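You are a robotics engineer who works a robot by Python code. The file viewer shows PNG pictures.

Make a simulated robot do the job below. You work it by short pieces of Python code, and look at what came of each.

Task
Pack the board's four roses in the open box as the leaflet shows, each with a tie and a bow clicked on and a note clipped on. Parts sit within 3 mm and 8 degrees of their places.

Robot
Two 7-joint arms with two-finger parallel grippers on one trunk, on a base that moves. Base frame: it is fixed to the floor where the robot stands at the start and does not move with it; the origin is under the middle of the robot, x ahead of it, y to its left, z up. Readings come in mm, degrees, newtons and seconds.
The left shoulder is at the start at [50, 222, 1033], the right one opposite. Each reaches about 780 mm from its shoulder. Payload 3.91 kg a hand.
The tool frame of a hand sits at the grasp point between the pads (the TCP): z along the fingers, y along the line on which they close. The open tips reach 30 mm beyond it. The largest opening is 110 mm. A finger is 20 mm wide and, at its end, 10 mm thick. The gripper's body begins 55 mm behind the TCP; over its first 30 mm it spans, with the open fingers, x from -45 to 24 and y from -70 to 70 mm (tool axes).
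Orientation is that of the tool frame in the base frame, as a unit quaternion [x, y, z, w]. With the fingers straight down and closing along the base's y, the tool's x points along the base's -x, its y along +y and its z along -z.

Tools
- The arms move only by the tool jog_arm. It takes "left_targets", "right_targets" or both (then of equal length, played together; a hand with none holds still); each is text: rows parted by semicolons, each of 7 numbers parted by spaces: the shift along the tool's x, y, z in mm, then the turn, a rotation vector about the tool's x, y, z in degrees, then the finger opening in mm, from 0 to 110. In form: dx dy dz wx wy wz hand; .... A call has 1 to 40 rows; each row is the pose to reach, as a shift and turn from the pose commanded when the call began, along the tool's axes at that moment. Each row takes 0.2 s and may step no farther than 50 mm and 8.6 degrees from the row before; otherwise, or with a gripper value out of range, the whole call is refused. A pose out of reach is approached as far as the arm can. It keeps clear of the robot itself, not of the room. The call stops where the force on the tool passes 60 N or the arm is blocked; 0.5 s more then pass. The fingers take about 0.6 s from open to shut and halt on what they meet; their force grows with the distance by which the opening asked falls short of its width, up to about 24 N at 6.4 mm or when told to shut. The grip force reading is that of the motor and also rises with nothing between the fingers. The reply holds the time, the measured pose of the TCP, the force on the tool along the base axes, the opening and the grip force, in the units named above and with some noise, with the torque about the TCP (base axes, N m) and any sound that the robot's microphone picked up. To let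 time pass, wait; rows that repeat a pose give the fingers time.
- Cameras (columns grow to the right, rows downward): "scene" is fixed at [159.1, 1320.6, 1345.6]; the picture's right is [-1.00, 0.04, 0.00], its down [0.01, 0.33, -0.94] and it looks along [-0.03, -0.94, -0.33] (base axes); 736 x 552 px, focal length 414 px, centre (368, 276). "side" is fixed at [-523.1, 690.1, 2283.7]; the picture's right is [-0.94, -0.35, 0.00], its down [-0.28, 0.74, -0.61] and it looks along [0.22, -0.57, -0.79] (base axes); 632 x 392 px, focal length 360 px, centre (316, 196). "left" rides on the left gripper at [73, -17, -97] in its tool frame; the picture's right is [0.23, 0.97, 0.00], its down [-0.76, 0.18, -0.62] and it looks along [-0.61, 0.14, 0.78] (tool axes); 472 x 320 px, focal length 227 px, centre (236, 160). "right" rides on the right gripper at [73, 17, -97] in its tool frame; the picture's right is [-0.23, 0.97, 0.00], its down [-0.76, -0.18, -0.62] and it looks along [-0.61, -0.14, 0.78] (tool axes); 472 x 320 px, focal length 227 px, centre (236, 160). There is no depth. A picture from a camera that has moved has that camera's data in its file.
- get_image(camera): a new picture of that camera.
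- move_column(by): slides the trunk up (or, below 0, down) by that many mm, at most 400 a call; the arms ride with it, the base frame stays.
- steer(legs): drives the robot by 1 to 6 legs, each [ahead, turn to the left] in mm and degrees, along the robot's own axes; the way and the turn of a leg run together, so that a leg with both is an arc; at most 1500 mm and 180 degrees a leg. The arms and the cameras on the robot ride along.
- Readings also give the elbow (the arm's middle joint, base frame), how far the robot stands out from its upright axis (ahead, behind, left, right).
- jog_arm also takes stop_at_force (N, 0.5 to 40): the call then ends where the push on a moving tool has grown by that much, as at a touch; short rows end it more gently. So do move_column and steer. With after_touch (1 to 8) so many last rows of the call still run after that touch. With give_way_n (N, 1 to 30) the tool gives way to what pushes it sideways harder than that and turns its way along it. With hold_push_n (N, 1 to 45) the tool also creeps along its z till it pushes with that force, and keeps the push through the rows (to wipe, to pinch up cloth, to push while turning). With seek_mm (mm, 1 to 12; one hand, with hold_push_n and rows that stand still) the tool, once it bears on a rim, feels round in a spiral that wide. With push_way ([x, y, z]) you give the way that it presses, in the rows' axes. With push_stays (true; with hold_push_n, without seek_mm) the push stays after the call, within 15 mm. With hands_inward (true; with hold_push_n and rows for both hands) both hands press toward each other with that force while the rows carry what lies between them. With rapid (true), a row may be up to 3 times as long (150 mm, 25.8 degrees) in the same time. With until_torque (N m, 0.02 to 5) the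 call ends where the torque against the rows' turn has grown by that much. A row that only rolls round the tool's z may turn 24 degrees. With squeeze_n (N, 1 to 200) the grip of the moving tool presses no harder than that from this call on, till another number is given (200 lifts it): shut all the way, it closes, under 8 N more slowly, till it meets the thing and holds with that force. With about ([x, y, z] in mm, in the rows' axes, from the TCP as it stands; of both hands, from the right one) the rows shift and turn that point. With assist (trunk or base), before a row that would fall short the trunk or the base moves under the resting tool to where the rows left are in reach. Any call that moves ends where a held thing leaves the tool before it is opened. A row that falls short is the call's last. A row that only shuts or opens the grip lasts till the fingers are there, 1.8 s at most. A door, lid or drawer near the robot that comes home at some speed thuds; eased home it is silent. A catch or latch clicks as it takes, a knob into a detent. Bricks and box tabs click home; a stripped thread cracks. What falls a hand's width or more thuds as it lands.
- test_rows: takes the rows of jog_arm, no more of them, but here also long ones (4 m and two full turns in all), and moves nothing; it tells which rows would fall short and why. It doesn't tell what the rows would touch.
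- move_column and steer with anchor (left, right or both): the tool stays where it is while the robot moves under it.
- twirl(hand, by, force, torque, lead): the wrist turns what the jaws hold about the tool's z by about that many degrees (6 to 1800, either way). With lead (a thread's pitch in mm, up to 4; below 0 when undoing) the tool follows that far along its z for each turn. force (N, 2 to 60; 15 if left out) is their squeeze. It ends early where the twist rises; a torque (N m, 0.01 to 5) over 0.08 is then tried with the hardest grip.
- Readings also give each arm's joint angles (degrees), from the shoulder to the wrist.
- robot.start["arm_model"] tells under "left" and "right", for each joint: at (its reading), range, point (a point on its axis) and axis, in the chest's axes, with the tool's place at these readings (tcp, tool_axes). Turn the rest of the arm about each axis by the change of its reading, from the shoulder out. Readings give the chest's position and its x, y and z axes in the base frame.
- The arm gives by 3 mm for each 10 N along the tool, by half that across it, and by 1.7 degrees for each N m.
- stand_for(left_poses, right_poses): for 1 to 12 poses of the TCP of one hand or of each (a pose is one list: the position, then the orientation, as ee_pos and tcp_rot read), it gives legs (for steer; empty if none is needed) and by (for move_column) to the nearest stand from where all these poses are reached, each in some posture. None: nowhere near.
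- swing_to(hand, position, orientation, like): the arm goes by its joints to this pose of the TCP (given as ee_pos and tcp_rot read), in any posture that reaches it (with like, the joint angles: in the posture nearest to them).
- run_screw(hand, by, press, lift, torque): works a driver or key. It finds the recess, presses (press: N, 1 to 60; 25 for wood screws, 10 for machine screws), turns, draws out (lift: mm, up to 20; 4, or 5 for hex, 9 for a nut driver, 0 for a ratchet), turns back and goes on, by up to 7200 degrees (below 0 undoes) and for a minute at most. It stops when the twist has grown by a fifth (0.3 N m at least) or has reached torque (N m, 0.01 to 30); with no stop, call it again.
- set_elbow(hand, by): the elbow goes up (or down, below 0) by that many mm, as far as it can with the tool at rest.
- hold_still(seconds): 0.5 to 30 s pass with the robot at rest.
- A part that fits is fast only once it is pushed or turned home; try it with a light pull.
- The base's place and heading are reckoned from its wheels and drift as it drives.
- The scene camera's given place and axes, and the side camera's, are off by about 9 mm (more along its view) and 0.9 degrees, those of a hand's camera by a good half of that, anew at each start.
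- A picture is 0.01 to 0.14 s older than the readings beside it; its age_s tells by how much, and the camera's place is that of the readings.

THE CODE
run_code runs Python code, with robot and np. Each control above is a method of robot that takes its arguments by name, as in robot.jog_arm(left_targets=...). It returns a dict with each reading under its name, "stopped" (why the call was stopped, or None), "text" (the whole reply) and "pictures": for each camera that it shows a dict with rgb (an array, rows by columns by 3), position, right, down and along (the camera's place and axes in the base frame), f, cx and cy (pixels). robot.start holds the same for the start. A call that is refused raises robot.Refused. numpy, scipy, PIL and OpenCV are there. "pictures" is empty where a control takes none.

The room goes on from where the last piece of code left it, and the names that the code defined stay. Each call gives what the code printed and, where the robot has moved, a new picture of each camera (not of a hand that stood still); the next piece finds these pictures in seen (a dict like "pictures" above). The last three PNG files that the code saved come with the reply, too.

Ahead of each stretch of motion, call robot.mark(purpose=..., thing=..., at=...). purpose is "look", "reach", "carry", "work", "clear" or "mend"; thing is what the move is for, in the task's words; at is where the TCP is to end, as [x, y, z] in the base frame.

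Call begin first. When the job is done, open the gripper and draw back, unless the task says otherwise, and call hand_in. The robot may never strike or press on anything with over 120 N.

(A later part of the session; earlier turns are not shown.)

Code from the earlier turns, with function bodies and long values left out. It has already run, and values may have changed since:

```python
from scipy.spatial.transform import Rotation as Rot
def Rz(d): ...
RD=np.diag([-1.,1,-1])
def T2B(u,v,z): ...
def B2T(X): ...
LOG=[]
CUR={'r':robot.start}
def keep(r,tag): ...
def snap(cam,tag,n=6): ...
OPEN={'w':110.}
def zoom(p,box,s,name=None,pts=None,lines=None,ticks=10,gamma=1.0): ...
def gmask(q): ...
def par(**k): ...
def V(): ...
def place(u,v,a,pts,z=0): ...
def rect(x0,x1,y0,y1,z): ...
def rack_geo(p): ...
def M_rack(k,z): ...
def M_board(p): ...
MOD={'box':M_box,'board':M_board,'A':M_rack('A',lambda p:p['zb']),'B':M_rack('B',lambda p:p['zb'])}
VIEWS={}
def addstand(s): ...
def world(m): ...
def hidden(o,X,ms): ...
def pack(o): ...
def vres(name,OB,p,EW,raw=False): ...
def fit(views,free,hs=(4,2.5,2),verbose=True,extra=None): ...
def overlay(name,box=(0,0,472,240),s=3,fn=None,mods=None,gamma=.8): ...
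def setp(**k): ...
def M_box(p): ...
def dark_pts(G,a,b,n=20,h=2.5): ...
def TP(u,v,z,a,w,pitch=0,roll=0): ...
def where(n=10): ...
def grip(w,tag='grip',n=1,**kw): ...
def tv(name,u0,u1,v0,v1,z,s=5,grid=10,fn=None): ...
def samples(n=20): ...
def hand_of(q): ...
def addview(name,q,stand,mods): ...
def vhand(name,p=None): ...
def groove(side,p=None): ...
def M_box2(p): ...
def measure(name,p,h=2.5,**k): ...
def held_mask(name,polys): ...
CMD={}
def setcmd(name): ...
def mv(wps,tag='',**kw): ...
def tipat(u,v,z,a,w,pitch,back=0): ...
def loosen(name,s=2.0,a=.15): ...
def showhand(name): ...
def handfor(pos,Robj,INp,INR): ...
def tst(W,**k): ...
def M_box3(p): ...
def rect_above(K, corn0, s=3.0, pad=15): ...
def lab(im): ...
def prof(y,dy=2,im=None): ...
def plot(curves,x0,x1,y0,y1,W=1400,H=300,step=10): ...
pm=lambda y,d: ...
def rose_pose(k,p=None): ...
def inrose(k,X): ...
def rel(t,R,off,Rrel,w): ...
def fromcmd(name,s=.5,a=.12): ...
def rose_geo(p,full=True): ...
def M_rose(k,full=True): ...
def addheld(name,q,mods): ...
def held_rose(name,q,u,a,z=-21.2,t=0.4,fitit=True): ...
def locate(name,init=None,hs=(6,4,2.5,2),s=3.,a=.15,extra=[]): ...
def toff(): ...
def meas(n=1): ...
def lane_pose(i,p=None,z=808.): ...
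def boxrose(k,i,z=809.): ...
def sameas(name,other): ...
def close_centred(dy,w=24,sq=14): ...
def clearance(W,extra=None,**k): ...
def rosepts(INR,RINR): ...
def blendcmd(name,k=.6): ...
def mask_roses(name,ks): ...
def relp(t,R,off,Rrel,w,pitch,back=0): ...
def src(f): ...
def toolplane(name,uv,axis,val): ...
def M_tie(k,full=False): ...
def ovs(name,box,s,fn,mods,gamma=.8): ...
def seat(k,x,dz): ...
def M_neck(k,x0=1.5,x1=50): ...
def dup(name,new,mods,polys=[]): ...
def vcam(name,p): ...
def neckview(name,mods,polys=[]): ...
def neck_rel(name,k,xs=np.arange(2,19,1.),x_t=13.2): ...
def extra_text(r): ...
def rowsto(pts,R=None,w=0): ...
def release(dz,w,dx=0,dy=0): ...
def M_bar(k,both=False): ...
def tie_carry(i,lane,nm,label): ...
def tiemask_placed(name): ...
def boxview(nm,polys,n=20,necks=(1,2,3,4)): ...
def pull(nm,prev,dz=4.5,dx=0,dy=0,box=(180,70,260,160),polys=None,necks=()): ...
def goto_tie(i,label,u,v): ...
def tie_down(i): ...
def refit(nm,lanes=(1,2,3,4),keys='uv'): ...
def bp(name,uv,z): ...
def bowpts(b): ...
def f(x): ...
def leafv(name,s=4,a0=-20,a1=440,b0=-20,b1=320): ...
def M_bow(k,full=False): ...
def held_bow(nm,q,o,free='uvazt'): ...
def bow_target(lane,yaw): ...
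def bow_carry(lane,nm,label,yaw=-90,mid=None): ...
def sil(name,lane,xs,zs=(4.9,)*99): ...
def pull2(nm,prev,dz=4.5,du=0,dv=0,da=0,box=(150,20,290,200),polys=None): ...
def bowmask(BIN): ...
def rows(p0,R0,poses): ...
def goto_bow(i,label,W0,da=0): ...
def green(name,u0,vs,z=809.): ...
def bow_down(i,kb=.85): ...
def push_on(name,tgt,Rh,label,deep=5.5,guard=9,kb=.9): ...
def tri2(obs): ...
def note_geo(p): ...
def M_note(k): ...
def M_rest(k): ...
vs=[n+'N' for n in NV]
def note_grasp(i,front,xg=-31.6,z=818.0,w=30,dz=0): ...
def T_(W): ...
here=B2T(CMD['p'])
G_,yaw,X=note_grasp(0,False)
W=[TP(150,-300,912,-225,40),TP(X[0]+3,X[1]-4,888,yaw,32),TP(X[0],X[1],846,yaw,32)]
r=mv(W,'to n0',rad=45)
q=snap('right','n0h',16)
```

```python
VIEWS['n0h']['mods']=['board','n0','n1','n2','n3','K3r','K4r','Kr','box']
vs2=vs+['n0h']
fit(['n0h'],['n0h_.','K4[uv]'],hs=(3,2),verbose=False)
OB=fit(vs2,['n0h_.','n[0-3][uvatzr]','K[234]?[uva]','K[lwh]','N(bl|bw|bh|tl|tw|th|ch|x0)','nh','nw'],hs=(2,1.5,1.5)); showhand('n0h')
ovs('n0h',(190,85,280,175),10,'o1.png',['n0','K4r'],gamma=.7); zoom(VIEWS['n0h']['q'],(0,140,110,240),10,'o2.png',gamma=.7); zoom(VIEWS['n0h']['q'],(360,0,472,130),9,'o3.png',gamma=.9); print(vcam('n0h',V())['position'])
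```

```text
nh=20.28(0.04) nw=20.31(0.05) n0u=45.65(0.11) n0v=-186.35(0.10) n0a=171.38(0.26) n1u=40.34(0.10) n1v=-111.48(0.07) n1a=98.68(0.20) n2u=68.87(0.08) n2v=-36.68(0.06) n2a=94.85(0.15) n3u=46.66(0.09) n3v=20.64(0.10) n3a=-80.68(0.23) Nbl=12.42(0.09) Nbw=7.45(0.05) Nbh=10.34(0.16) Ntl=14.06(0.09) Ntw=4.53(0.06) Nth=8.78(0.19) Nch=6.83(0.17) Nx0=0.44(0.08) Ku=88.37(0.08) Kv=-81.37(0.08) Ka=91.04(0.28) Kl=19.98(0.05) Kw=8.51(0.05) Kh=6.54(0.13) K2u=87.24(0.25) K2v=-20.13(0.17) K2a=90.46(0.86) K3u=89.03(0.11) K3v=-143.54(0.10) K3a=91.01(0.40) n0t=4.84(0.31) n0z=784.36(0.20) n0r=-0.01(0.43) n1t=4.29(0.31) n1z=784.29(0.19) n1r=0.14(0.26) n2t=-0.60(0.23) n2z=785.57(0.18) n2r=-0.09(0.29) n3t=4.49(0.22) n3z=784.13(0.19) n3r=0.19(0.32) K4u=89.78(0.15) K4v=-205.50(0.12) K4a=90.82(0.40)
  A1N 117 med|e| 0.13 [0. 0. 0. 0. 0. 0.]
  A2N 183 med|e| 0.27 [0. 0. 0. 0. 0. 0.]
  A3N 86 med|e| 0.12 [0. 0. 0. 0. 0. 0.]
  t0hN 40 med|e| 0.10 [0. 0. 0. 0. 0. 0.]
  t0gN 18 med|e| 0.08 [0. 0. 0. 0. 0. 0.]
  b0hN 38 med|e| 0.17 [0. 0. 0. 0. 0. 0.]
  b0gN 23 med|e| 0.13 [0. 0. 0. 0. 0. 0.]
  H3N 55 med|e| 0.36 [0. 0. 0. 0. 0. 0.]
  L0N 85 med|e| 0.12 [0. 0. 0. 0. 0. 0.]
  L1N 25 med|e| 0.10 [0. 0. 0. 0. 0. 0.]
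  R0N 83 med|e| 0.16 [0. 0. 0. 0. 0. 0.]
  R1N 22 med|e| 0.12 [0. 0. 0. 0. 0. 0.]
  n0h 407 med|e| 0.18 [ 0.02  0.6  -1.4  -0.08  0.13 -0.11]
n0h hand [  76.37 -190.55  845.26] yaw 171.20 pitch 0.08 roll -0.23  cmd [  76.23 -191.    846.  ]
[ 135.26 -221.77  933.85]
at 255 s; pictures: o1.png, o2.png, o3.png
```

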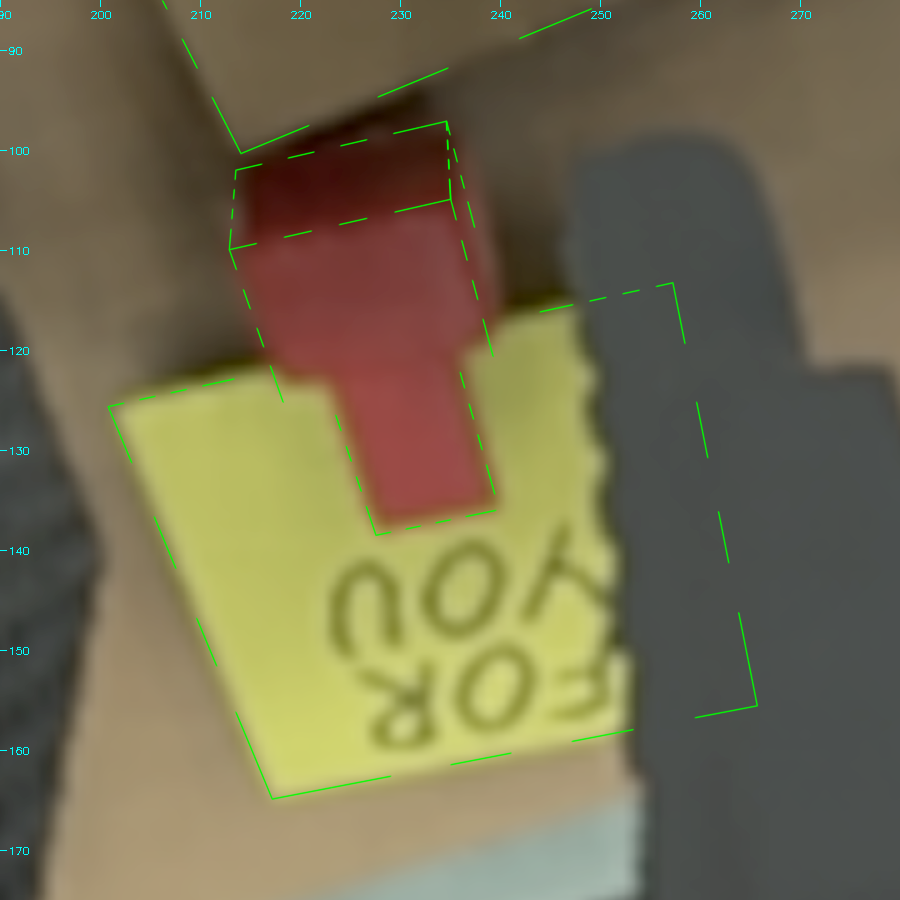

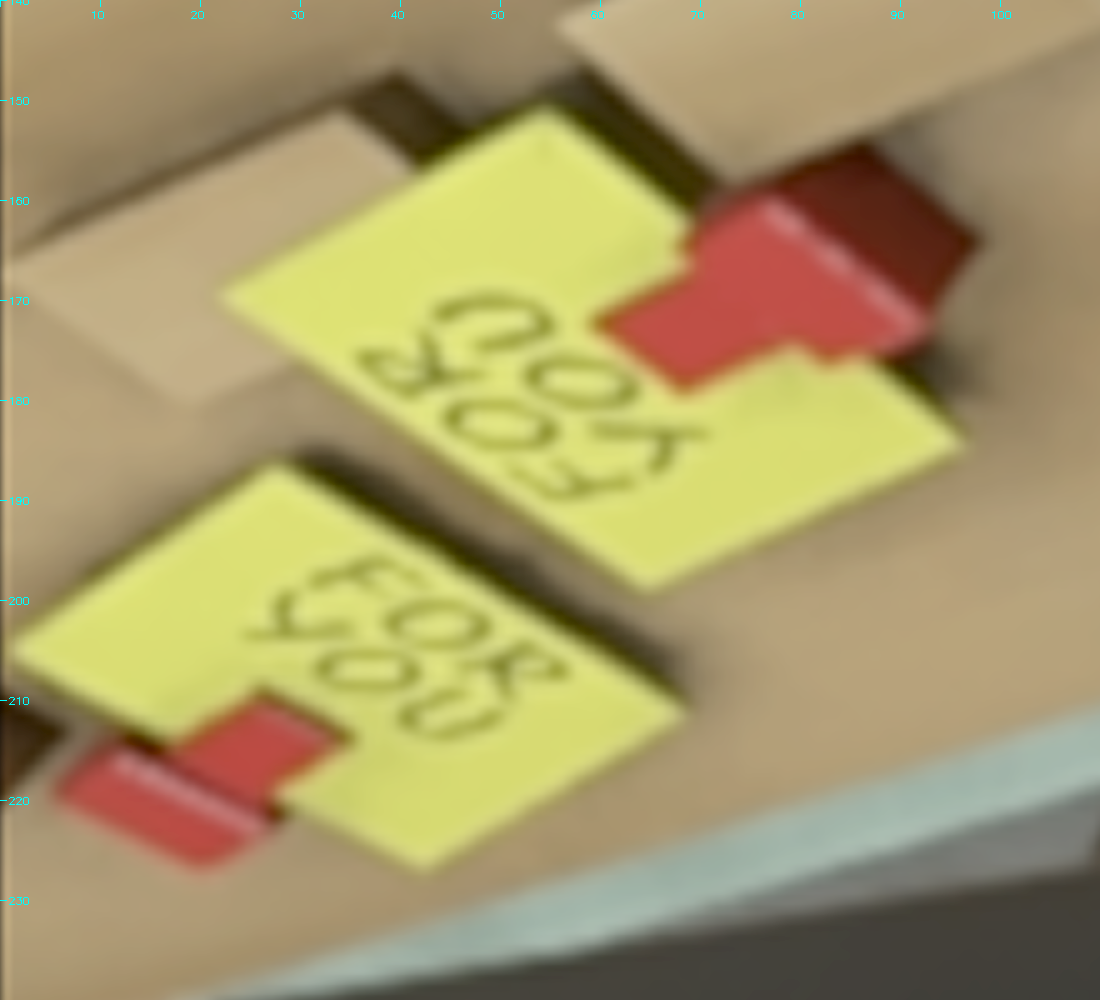

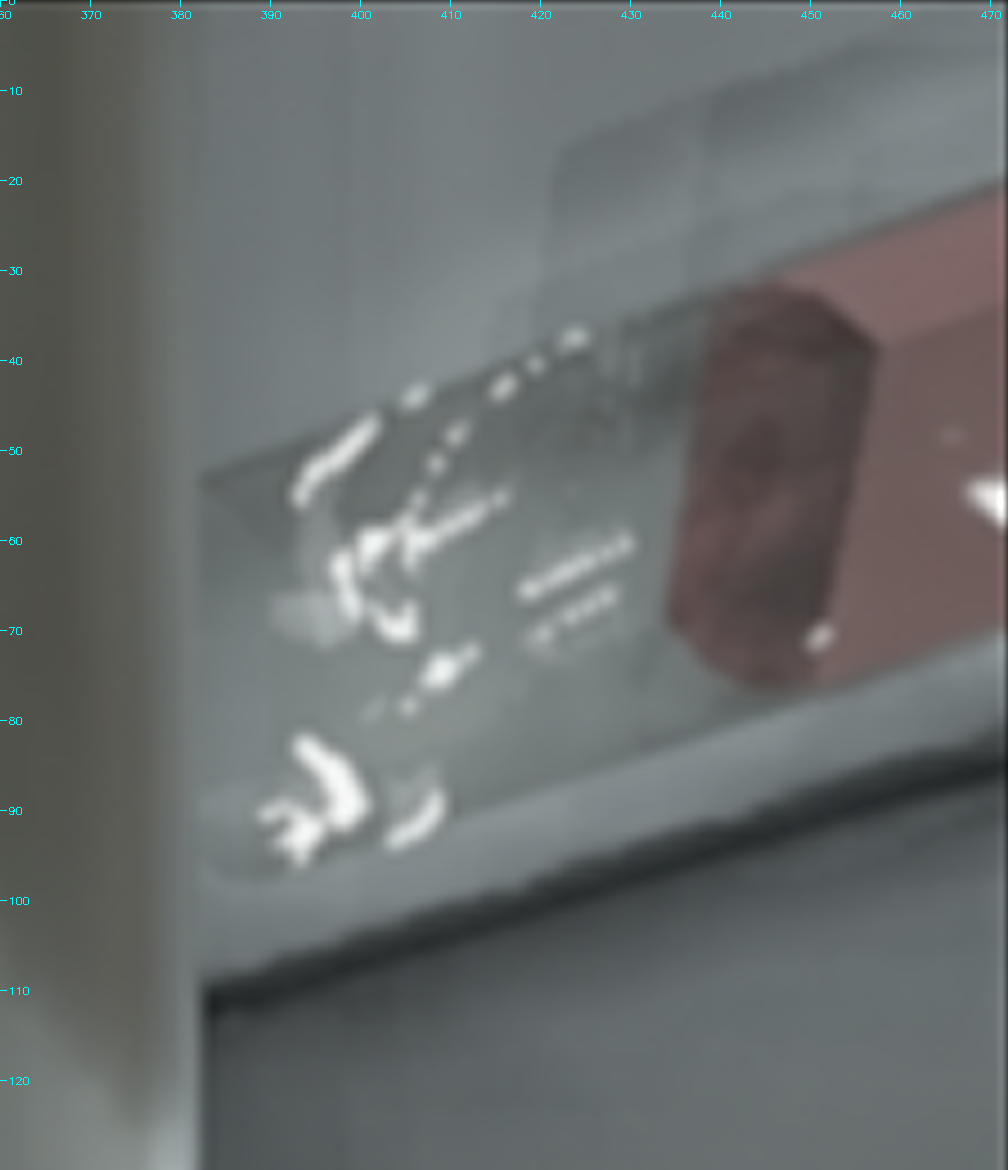

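```python
def note_down(i,front,xg,z,w=23,kb=.8):
    nm='n%dh'%i; blendcmd(nm,kb); G_,yaw,X=note_grasp(i,front,xg=xg,z=z,w=w); h=B2T(CMD['p'])[2]-z; Rh=G_[1]
    dzs=[h-3]+[d for d in(19,15,11,7.5,4.5,2.5,1) if d<h-5]+[0]; pts=[np.array([X[0],X[1],z+d]) for d in dzs]
    r=robot.jog_arm(right_targets=rows(CMD['p'],CMD['R'],[(T2B(*x),Rh,max(w,OPEN['w']-3*(k+1))) for k,x in enumerate(pts)]),stop_at_force=2.5); OPEN['w']=w; keep(r,'down'); extra_text(r); where()
    CMD['R']=Rh; CMD['p']=meas()[0] if r['stopped'] else T2B(*pts[-1])
    g='n%dg'%i; q=snap('right',g,16); addview(g,q,'s3',VIEWS[nm]['mods']); loosen(g,1.5,.08)
    fit([g],[g+'_.'],hs=(3,2,1.5,1.5)); hp_,R_=showhand(g); t,R=rose_pose('n%d'%i); o=R_.T@(t-hp_); print('note in hand',o,Rot.from_matrix(RD@R_.T@R).as_euler('ZYX',degrees=True))
    return o,R_.T@R
o,Ro=note_down(0,False,-32.2,821.6)
ovs('n0g',(170,85,290,205),8,'o1.png',['n0','K4r'],gamma=.7)
```

```text
down | stopped: stopped in row 8 (right hand): the force on the tool changed by as much as was asked; the commanded pose now lies on the row's line, as far along as the tool got | t 257.3
  R [502.8, -109.8, 825.6] [1.0, 0.005, 0.0, 0.0] F [0.3, -0.9, 0.7] T [-0.02, 0.01, 0.02] w 23.2 g 0.0 q [71.0, 91.1, -106.4, 134.4, -116.2, 65.3, 89.0]
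['stops so far: 1', "stopped in row 8 (right hand): the force on the tool changed by as much as was asked; the commanded pose now lies on the row's line, as far along as the tool got"]
   at u,v,z [  76.45 -191.74  825.75] yaw 171.32 pitch -0.02 roll 0.00

  n0g 373 med|e| 0.19 [ 0.32  0.23 -1.12 -0.1   0.1  -0.1 ]
n0g hand [  76.8  -191.56  824.63] yaw 171.22 pitch 0.08 roll 0.10  cmd [  76.45 -191.74  825.75]
note in hand [-31.53  -0.46  40.32] [ 0.15  4.93 -0.11]
at 257 s; pictures: scene, right, side, o1.png
```

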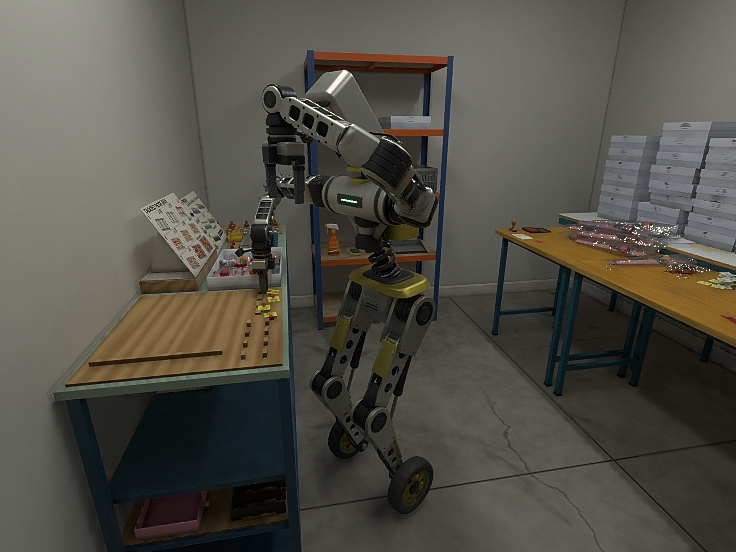

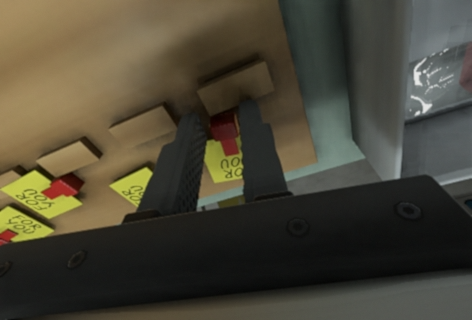

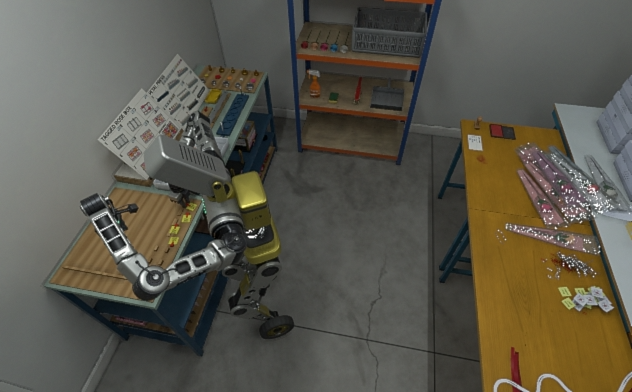

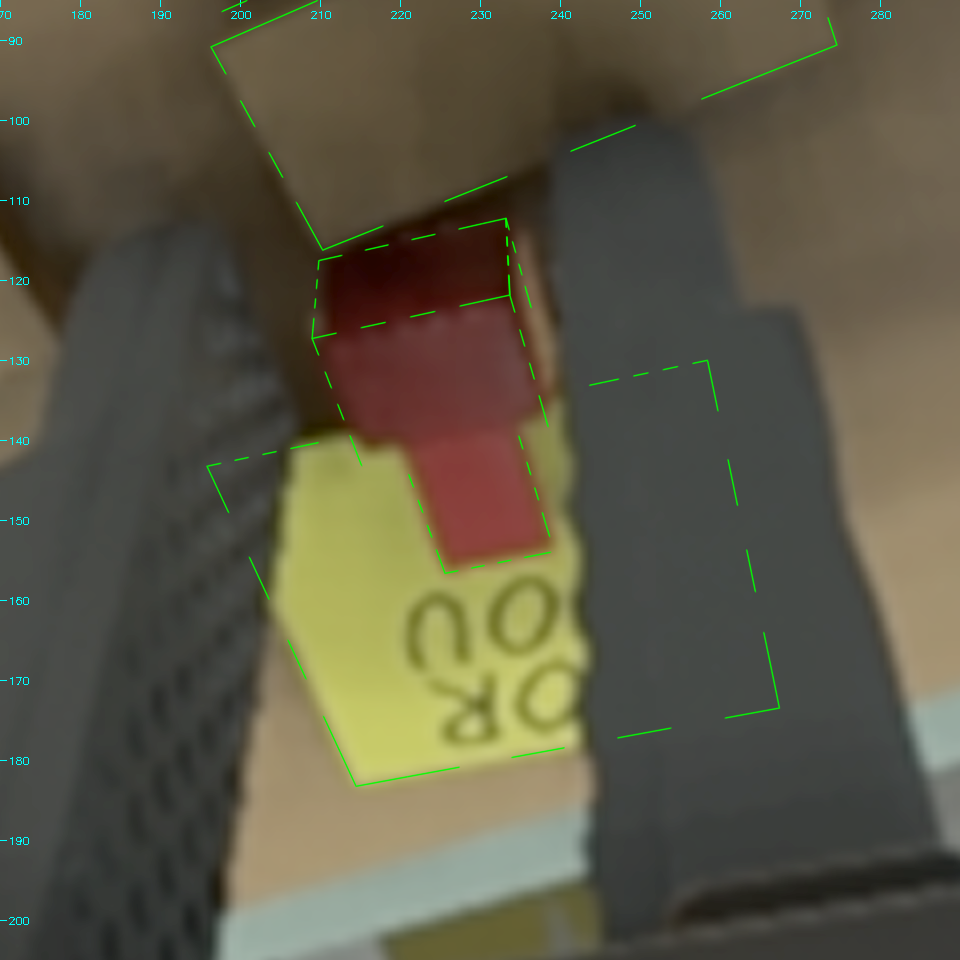

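```python
def held_note(nm,q,o,Ro,free='uvazt',polys=[]):
    t=RD@o; e=Rot.from_matrix(RD@Ro).as_euler('ZYX',degrees=True)
    par(Mu=(t[0],1),Mv=(t[1],.7),Ma=(e[0],1.5),Mz=(t[2],.4),Mt=(e[1],1.5),Mr=(0,.7)); MOD['M']=M_note('M'); addheld(nm,q,['M']); held_mask(nm,polys)
    fit([nm],['M[%s]'%free],hs=(2.5,1.5,1.5)); t,R=rose_pose('M'); return RD@t,RD@R
r=robot.jog_arm(right_targets='0 0 -0.3 0 0 0 0',squeeze_n=24); OPEN['w']=0; keep(r,'grip n0'); extra_text(r); CMD['p']=CMD['p']+[0,0,.3]
q=snap('right','n0c',16); NIN,RNIN=held_note('n0c',q,o,Ro); ovs('n0c',(170,85,290,205),8,'o1.png',['M'],gamma=.7); print(NIN)
```

```text
grip n0 | stopped: None | t 257.9
  R [502.4, -109.7, 823.7] [1.0, 0.005, 0.0, 0.0] F [0.8, 0.2, -0.3] T [0.0, 0.03, 0.03] w 14.9 g 23.4 q [71.0, 90.9, -106.4, 134.4, -116.2, 65.3, 89.2]
['stops so far: 1']
Mu=31.57(0.37) Mv=-0.43(0.28) Ma=0.34(1.20) Mz=-40.28(0.38) Mt=5.79(0.52)
  n0c 9 med|e| 0.15 [0. 0. 0. 0. 0. 0.]
[-31.57  -0.43  40.28]
at 258 s; pictures: scene, right, side, o1.png
```

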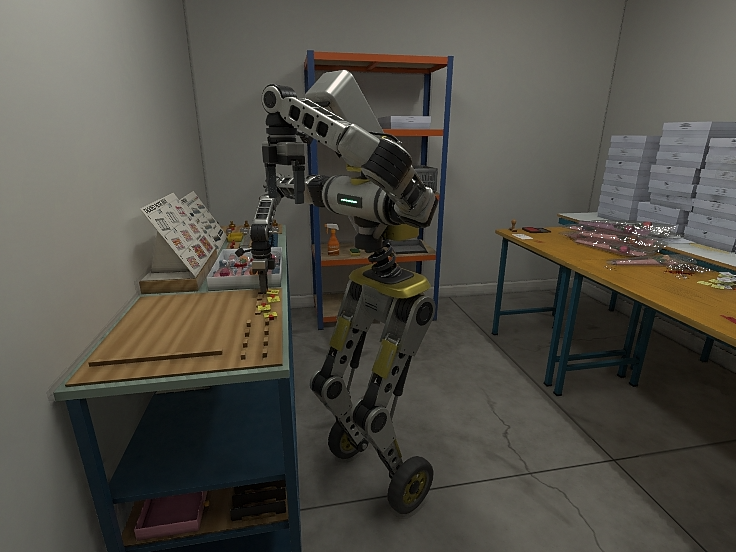

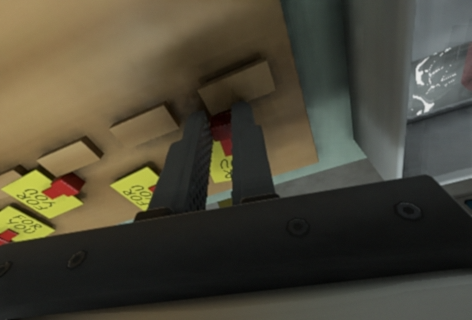

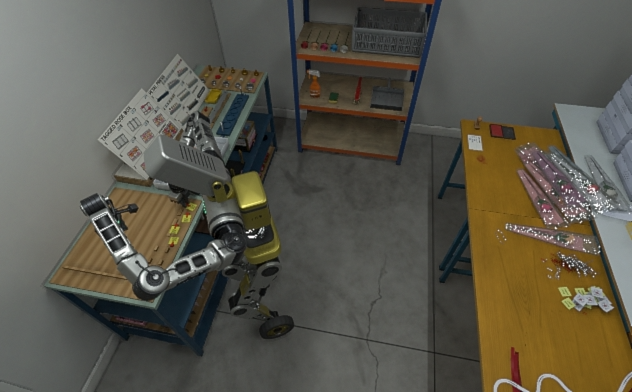

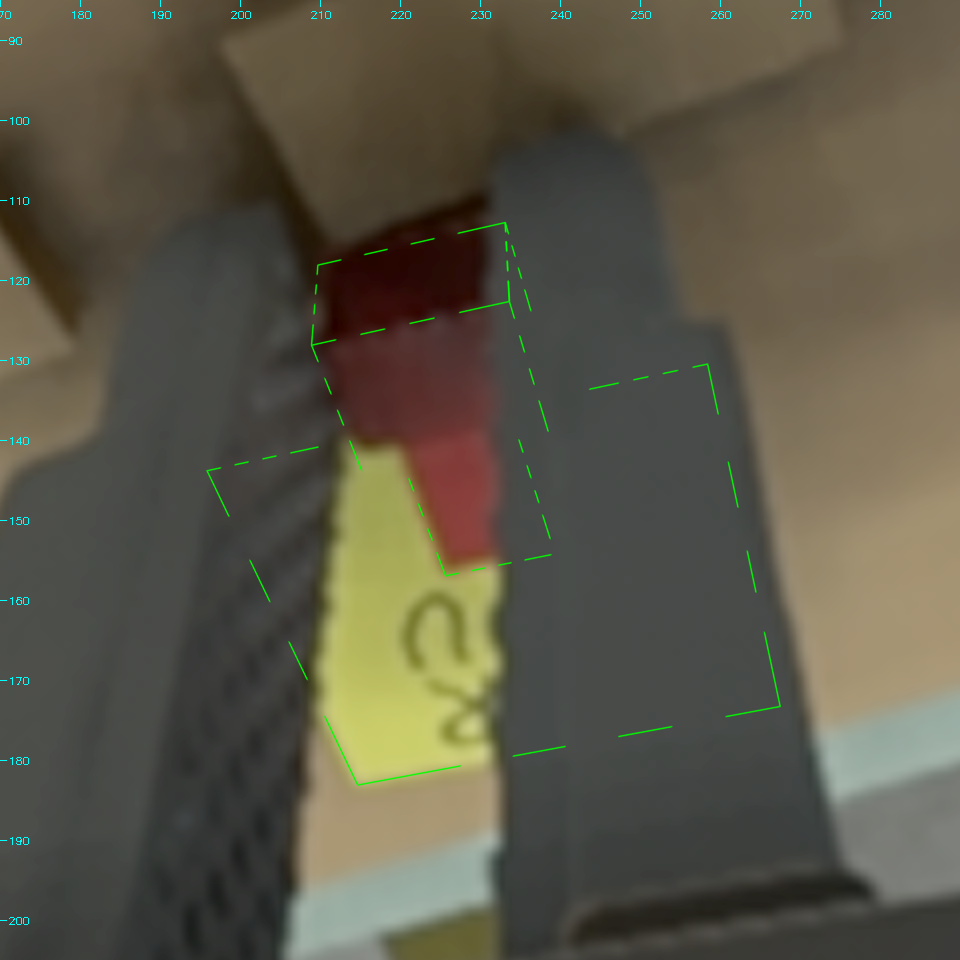

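```python
NIN=o.copy(); RNIN=Ro.copy()
par(mx=(-134.3,2),mh=(24.3,2),mt=(22,3),mw=(40.4,2),ms=(4.6,3),mslope=(2.8,1))
def note_pose(lane,back=0,up=0,tilt=None,side=0):
    """note frame when its block is `back` mm short of the mouth and its card's underside `up` mm over the sleeve's top line"""
    p=V(); k='q%d'%lane; tilt=p['mslope'] if tilt is None else tilt; Rr=Rz(p[k+'a']); Rn=Rr@Rot.from_euler('y',tilt,degrees=True).as_matrix()
    m=np.array([p[k+'u'],p[k+'v'],809.])+Rr@[p['mx'],side,p['mh']]
    return m+[0,0,up]-Rn@[-p['nh']+p['Nx0']+back,0,CU],Rn
CU=5.9
def note_hand(lane,back=0,up=0,tilt=None,side=0):
    t,Rn=note_pose(lane,back,up,tilt,side); return handfor(t,Rn,NIN,RNIN)
Hh=note_hand(3,back=22,up=30); h=B2T(Hh[0]); print(h)
here=B2T(CMD['p'])
W=[TP(here[0],here[1],868,171.3,0),TP(100,-235,905,-140,0),TP(h[0],h[1]+3,905,-92,0,pitch=1.5),Hh]
print(clearance(W)); assert tst(W,rad=30)
robot.mark(purpose='carry',thing='first note',at=[float(x) for x in note_hand(3)[0]])
r=mv(W,'carry n0',rad=30)
NOTEMASK=[[(205,108),(238,104),(240,128),(262,126),(272,177),(212,187),(192,142),(206,138)]]
q=boxview('m3h',NOTEMASK,24); fit(['m3h'],['m3h_.'],hs=(4,2.5,1.8,1.5)); showhand('m3h')
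overlay('m3h',(0,0,472,240),3,fn='o1.png',mods=['box','G','J','q3F']); zoom(q,(120,50,340,220),6,'o2.png',gamma=.8)
```

```text
[ 123.87 -287.06  896.63]
167.8067034780122
17 every row is in reach
carry n0 | stopped: None | t 261.6
  R [566.2, -199.7, 895.5] [0.65, 0.759, -0.013, 0.014] F [0.6, 0.5, 0.3] T [-0.01, 0.0, 0.0] w 14.9 g 24.1 q [73.9, 109.6, -92.2, 127.7, -98.0, 74.8, -39.0]
   ["right joints allow a turn about the tool's z of: [210.0, -130.0]", 'stops so far: 1']
   at u,v,z [ 123.39 -286.85  896.03] yaw -90.35 pitch 2.27 roll -0.07

  m3h 228 med|e| 0.16 [ 0.75 -0.02  0.87  0.09 -0.   -0.05]
m3h hand [ 124.13 -286.99  896.9 ] yaw -90.40 pitch 2.18 roll -0.06  cmd [ 123.87 -287.06  896.63]
at 262 s; pictures: scene, right, side, o1.png, o2.png
```

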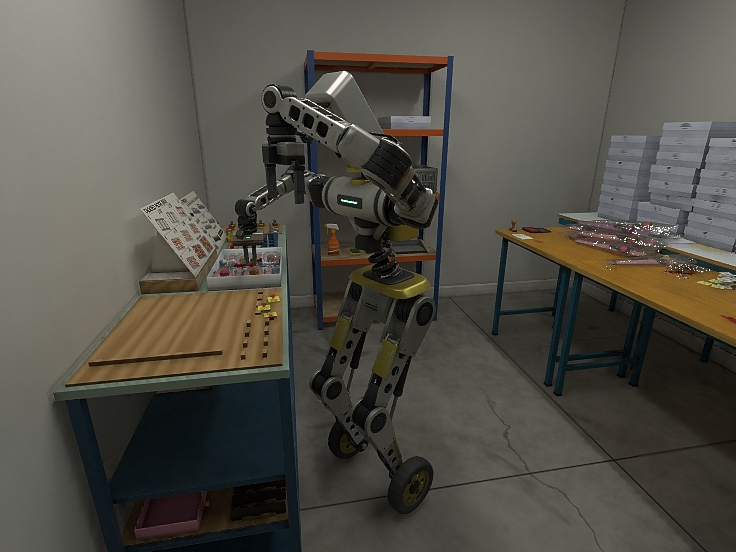

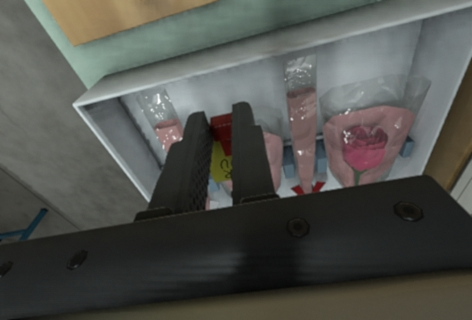

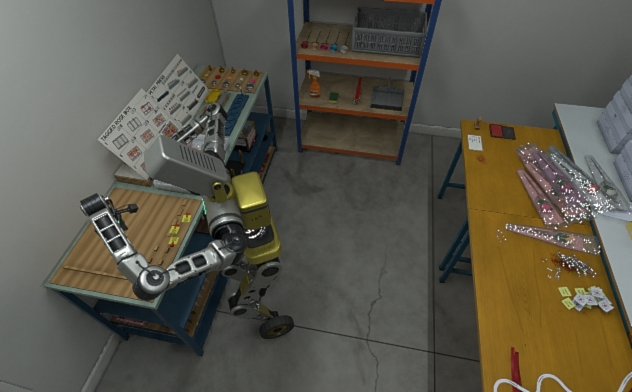

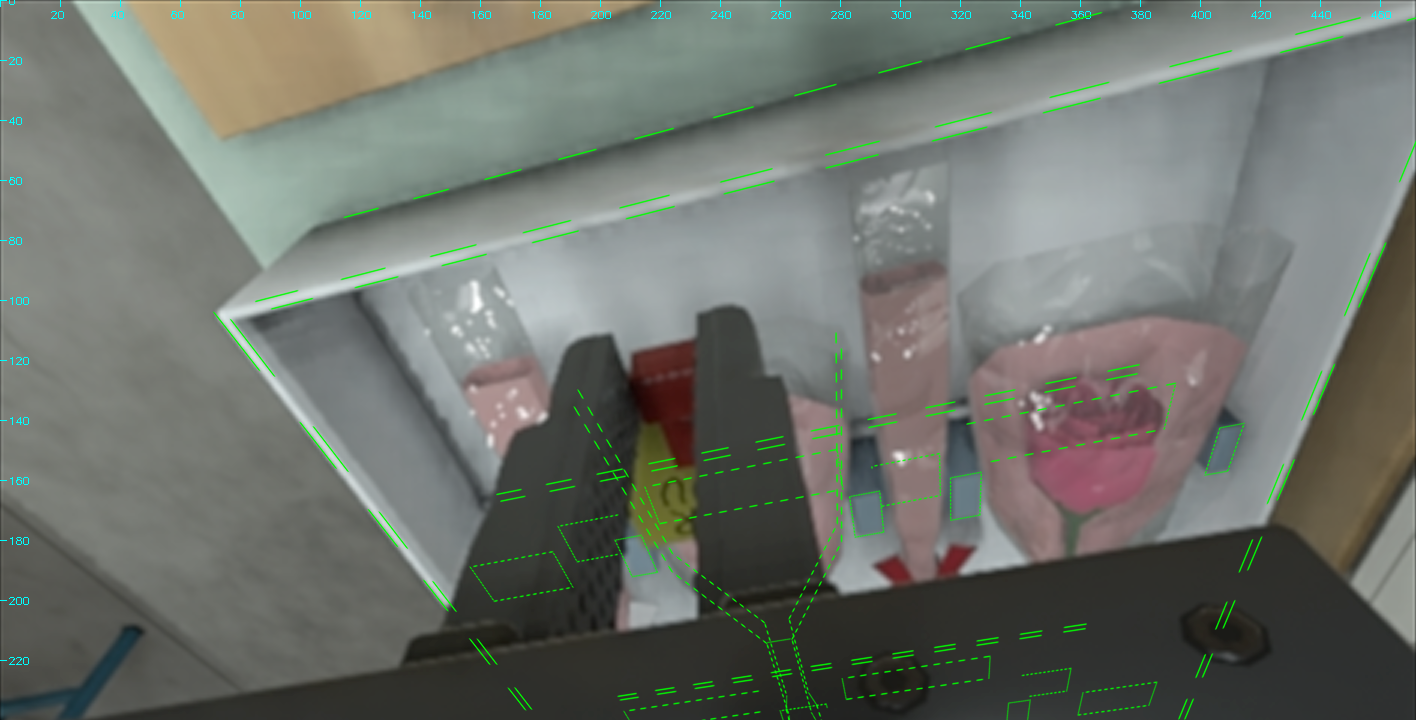

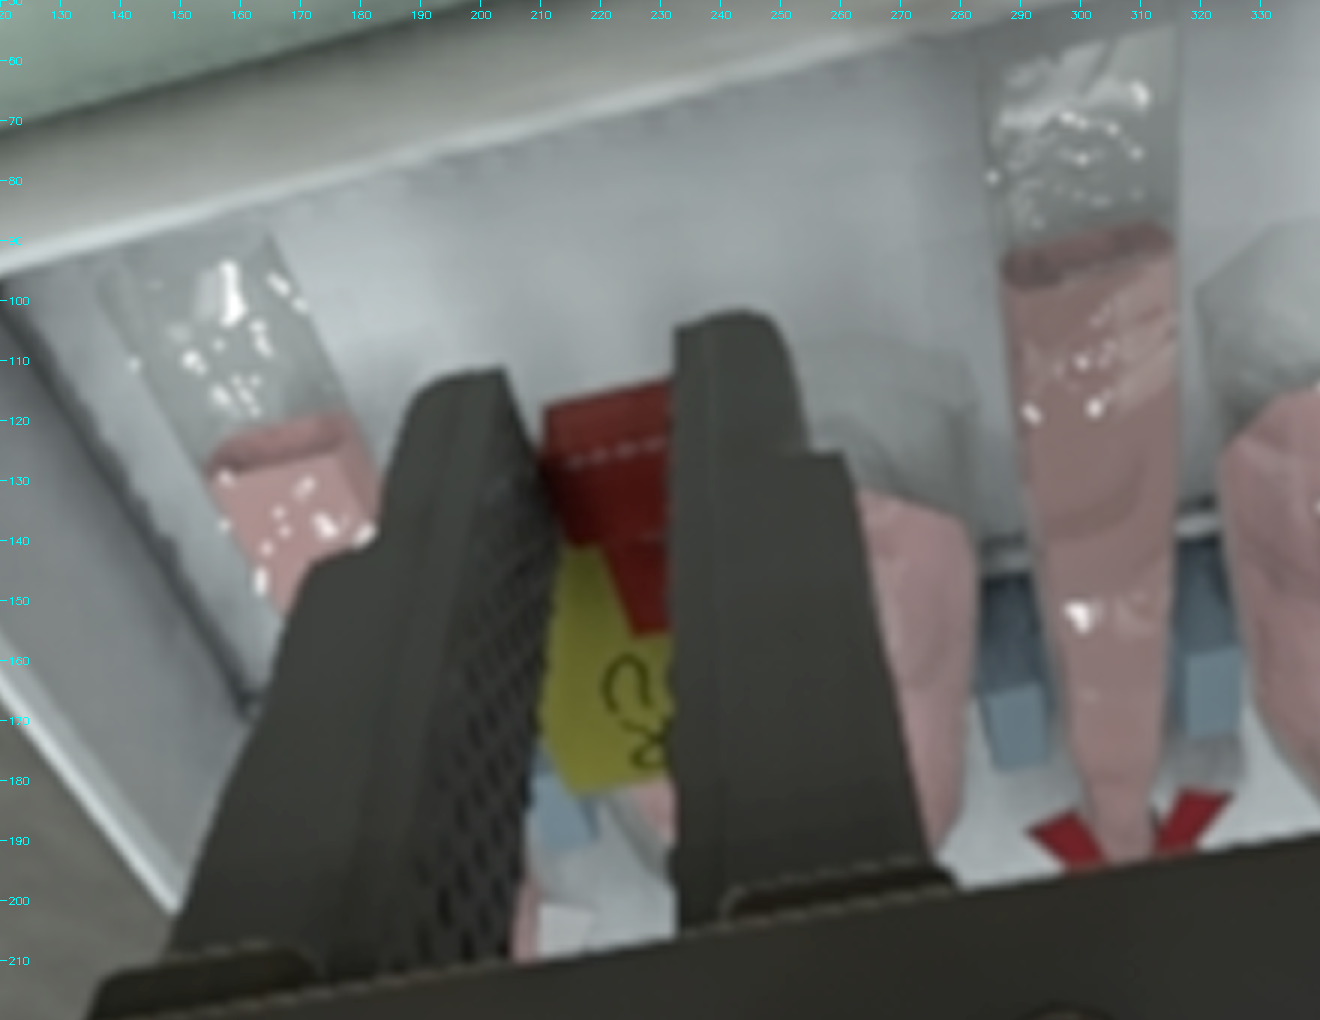

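```python
import inspect
print(list(VIEWS.keys()))
print([ (q['tag'],q['cam']) for q in LOG])
zoom(VIEWS['m3h']['q'],(0,0,472,320),2.6,'o1.png',gamma=.8,ticks=20)
p=V(); print({k:round(v,2) for k,v in p.items() if k[0] in 'm' and not k.startswith('m3')}, p.get('CU'))
```

```text
['L0', 'R0', 'L1', 'R1', 'R2', 'L2', 'B1', 'A1', 'K2', 'A2', 'A3', 'A4', 'H1', 'H2', 'B2', 'B3', 'B4', 'H3', 'r2h', 'r2g', 'r2held', 's3a', 'l4h', 'l4m', 'l4s', 'l4o', 'r3h', 'r3g', 'r3held', 'l1h', 'l1m', 'l1s', 'l1o', 'r4h', 'r4g', 'r4held', 'l2h', 'l2m', 'l2s', 'l2o', 'r1h', 'r1g', 'r1held', 'l3h', 'l3m', 'l3s', 'l3o', 't0h', 't0g', 't0c', 'a1h', 'a1hN', 'l3hN', 'l3mN', 'l3sN', 'l3oN', 'l2oN', 'l1oN', 'l4oN', 'a1t', 'a1s', 'a1sN', 'a1u', 'a1uN', 't1h', 't1g', 'a2h', 'a2hN', 'a2t', 'a2p', 'a2pN', 'a2u', 'a2uN', 'a2o', 'a2oN', 't2h', 't2g', 'a3h', 'a3hN', 'a3t', 'a3p', 'a3pN', 'a3u', 'a3uN', 'a3o', 'a3oN', 't3h', 't3g', 'a4h', 'a4hN', 'a4t', 'a4p', 'a4pN', 'a4u', 'a4uN', 'a4o', 'a4oN', 'b0h', 'b0g', 'b0c', 'c4h', 'c4hN', 'c4t', 'c4p', 'c4pN', 'c4u', 'c4uN', 'c4o', 'c4oN', 'b1h', 'b1g', 'b1c', 'c2h', 'c2hN', 'c2t', 'c2p', 'c2pN', 'c2u', 'c2uN', 'c2o', 'c2oN', 'b2h', 'b2g', 'b2c', 'c3h', 'c3hN', 'c3t', 'c3p', 'c3pN', 'c3u', 'c3uN', 'c3o', 'c3oN', 'b3h', 'b3g', 'b3c', 'c1h', 'c1hN', 'c1t', 'c1p', 'c1pN', 'c1u', 'c1uN', 'c1o', 'c1oN', 'A1N', 'A2N', 'A3N', 't0hN', 't0gN', 'b0hN', 'b0gN', 'H3N', 'L0N', 'L1N', 'R0N', 'R1N', 'd0', 'd0N', 'n0h', 'n0g', 'n0c', 'm3h', 'm3hN']
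[('start', 'left'), ('start', 'right'), ('s1', 'left'), ('s1', 'right'), ('s2', 'right'), ('s2', 'left'), ('leaf1', 'right'), ('leaf2', 'right'), ('box1', 'right'), ('rackA1', 'right'), ('rackA2', 'right'), ('rackA3', 'right'), ('rackA4', 'right'), ('hoverG1', 'right'), ('setG1', 'right'), ('rackB1', 'right'), ('rackB2', 'right'), ('rackB3', 'right'), ('hoverG2', 'right'), ('setG2', 'right'), ('r2h', 'right'), ('r2g', 'right'), ('r2held', 'right'), ('s3a', 'right'), ('l4h', 'right'), ('l4m', 'right'), ('l4s', 'right'), ('l4o', 'right'), ('r3h', 'right'), ('r3g', 'right'), ('r3held', 'right'), ('l1h', 'right'), ('l1m', 'right'), ('l1s', 'right'), ('l1o', 'right'), ('r4h', 'right'), ('r4g', 'right'), ('r4held', 'right'), ('l2h', 'right'), ('l2m', 'right'), ('l2s', 'right'), ('l2o', 'right'), ('r1h', 'right'), ('r1g', 'right'), ('r1held', 'right'), ('l3h', 'right'), ('l3m', 'right'), ('l3s', 'right'), ('l3o', 'right'), ('t0h', 'right'), ('t0h2', 'right'), ('t0g', 'right'), ('t0c', 'right'), ('a1h', 'right'), ('a1s', 'right'), ('a1p', 'right'), ('a1u', 'right'), ('a1o', 'right'), ('t1h', 'right'), ('t1g', 'right'), ('a2h', 'right'), ('a2p', 'right'), ('a2u', 'right'), ('a2o', 'right'), ('t2h', 'right'), ('t2g', 'right'), ('a3h', 'right'), ('a3p', 'right'), ('a3u', 'right'), ('a3o', 'right'), ('t3h', 'right'), ('t3g', 'right'), ('a4h', 'right'), ('a4p', 'right'), ('a4u', 'right'), ('a4o', 'right'), ('b0h', 'right'), ('b0g', 'right'), ('b0c', 'right'), ('c4h', 'right'), ('c4p', 'right'), ('c4u', 'right'), ('c4o', 'right'), ('b1h', 'right'), ('b1g', 'right'), ('b1c', 'right'), ('c2h', 'right'), ('c2p', 'right'), ('c2u', 'right'), ('c2o', 'right'), ('b2h', 'right'), ('b2g', 'right'), ('b2c', 'right'), ('c3h', 'right'), ('c3p', 'right'), ('c3u', 'right'), ('c3o', 'right'), ('b3h',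 'right'), ('b3g', 'right'), ('b3c', 'right'), ('c1h', 'right'), ('c1p', 'right'), ('c1u', 'right'), ('c1o', 'right'), ('d0', 'right'), ('n0h', 'right'), ('n0g', 'right'), ('n0c', 'right'), ('m3h', 'right')]
{'mr0': -10.15, 'mr1': 4.49, 'mr2': 8.24, 'mr3': -0.74, 'mr4': -0.29, 'mr5': 0.05, 'ml0': 6.28, 'ml1': 3.53, 'ml2': 5.33, 'ml3': -0.2, 'ml4': 0.17, 'ml5': -0.2, 'mx': -134.3, 'mh': 24.3, 'mt': 22.0, 'mw': 40.4, 'ms': 4.6, 'mslope': 2.8} None
at 262 s; pictures: o1.png
```

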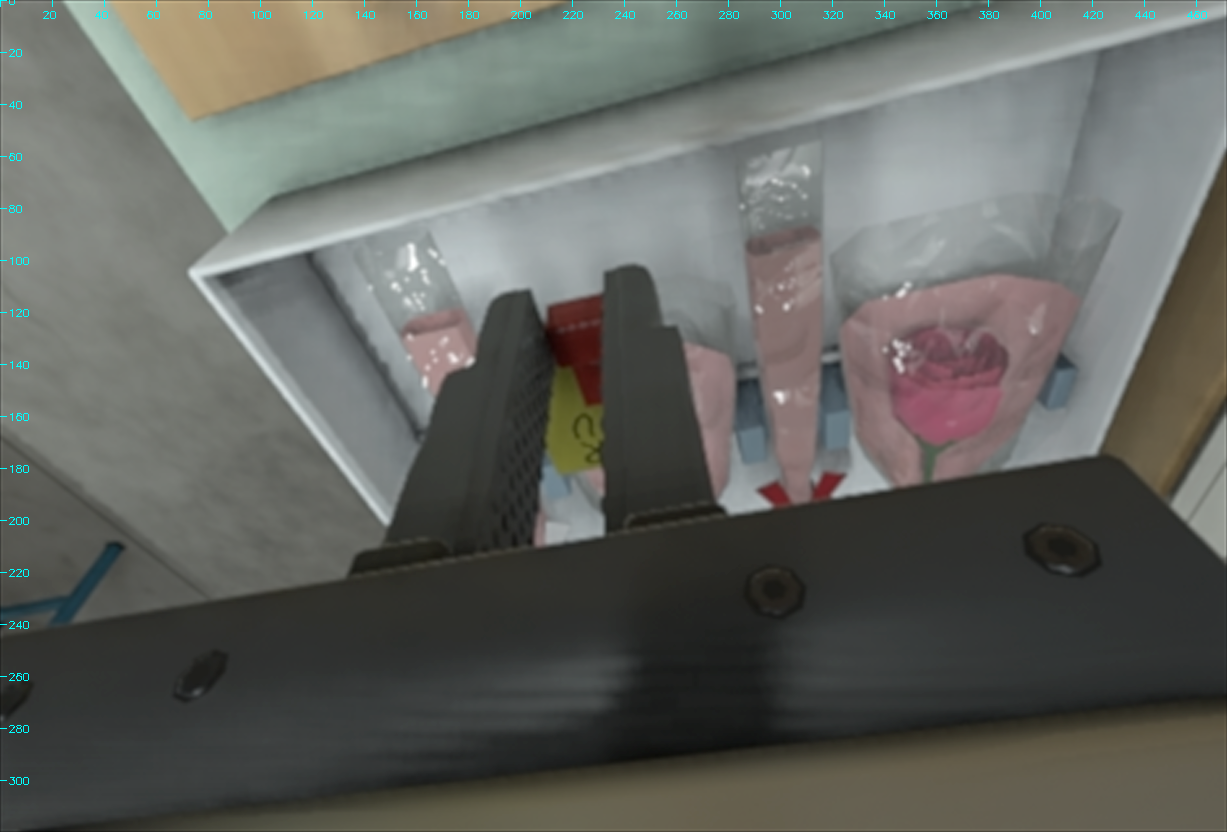

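```python
im=leafv('L2',3) if False else None
for k in ['L2','B1','d0','s3a']:
    print(k, VIEWS[k]['q'].get('tag'), VIEWS[k]['q'].get('cam'))
q1_=[q for q in LOG if q['tag']=='leaf1'][0]; q2_=[q for q in LOG if q['tag']=='leaf2'][0]
zoom(q1_,(0,0,472,320),2.8,'o1.png',gamma=.9,ticks=20); zoom(q2_,(0,0,472,320),2.8,'o2.png',gamma=.9,ticks=20)
zoom(VIEWS['m3h']['q'],(300,50,450,200),7,'o3.png',gamma=1.0,ticks=10)
print({k:round(v,2) for k,v in p.items() if k[0]=='N' or k in('nh',)})
```

```text
L2 s2 left
B1 box1 right
d0 d0 right
s3a s3a right
{'nh': 20.28, 'Nbl': 12.42, 'Nbw': 7.45, 'Nbh': 10.34, 'Ntl': 14.06, 'Ntw': 4.53, 'Nth': 8.78, 'Nch': 6.83, 'Nt': 0.0, 'Nx0': 0.44}
at 262 s; pictures: o1.png, o2.png, o3.png
```

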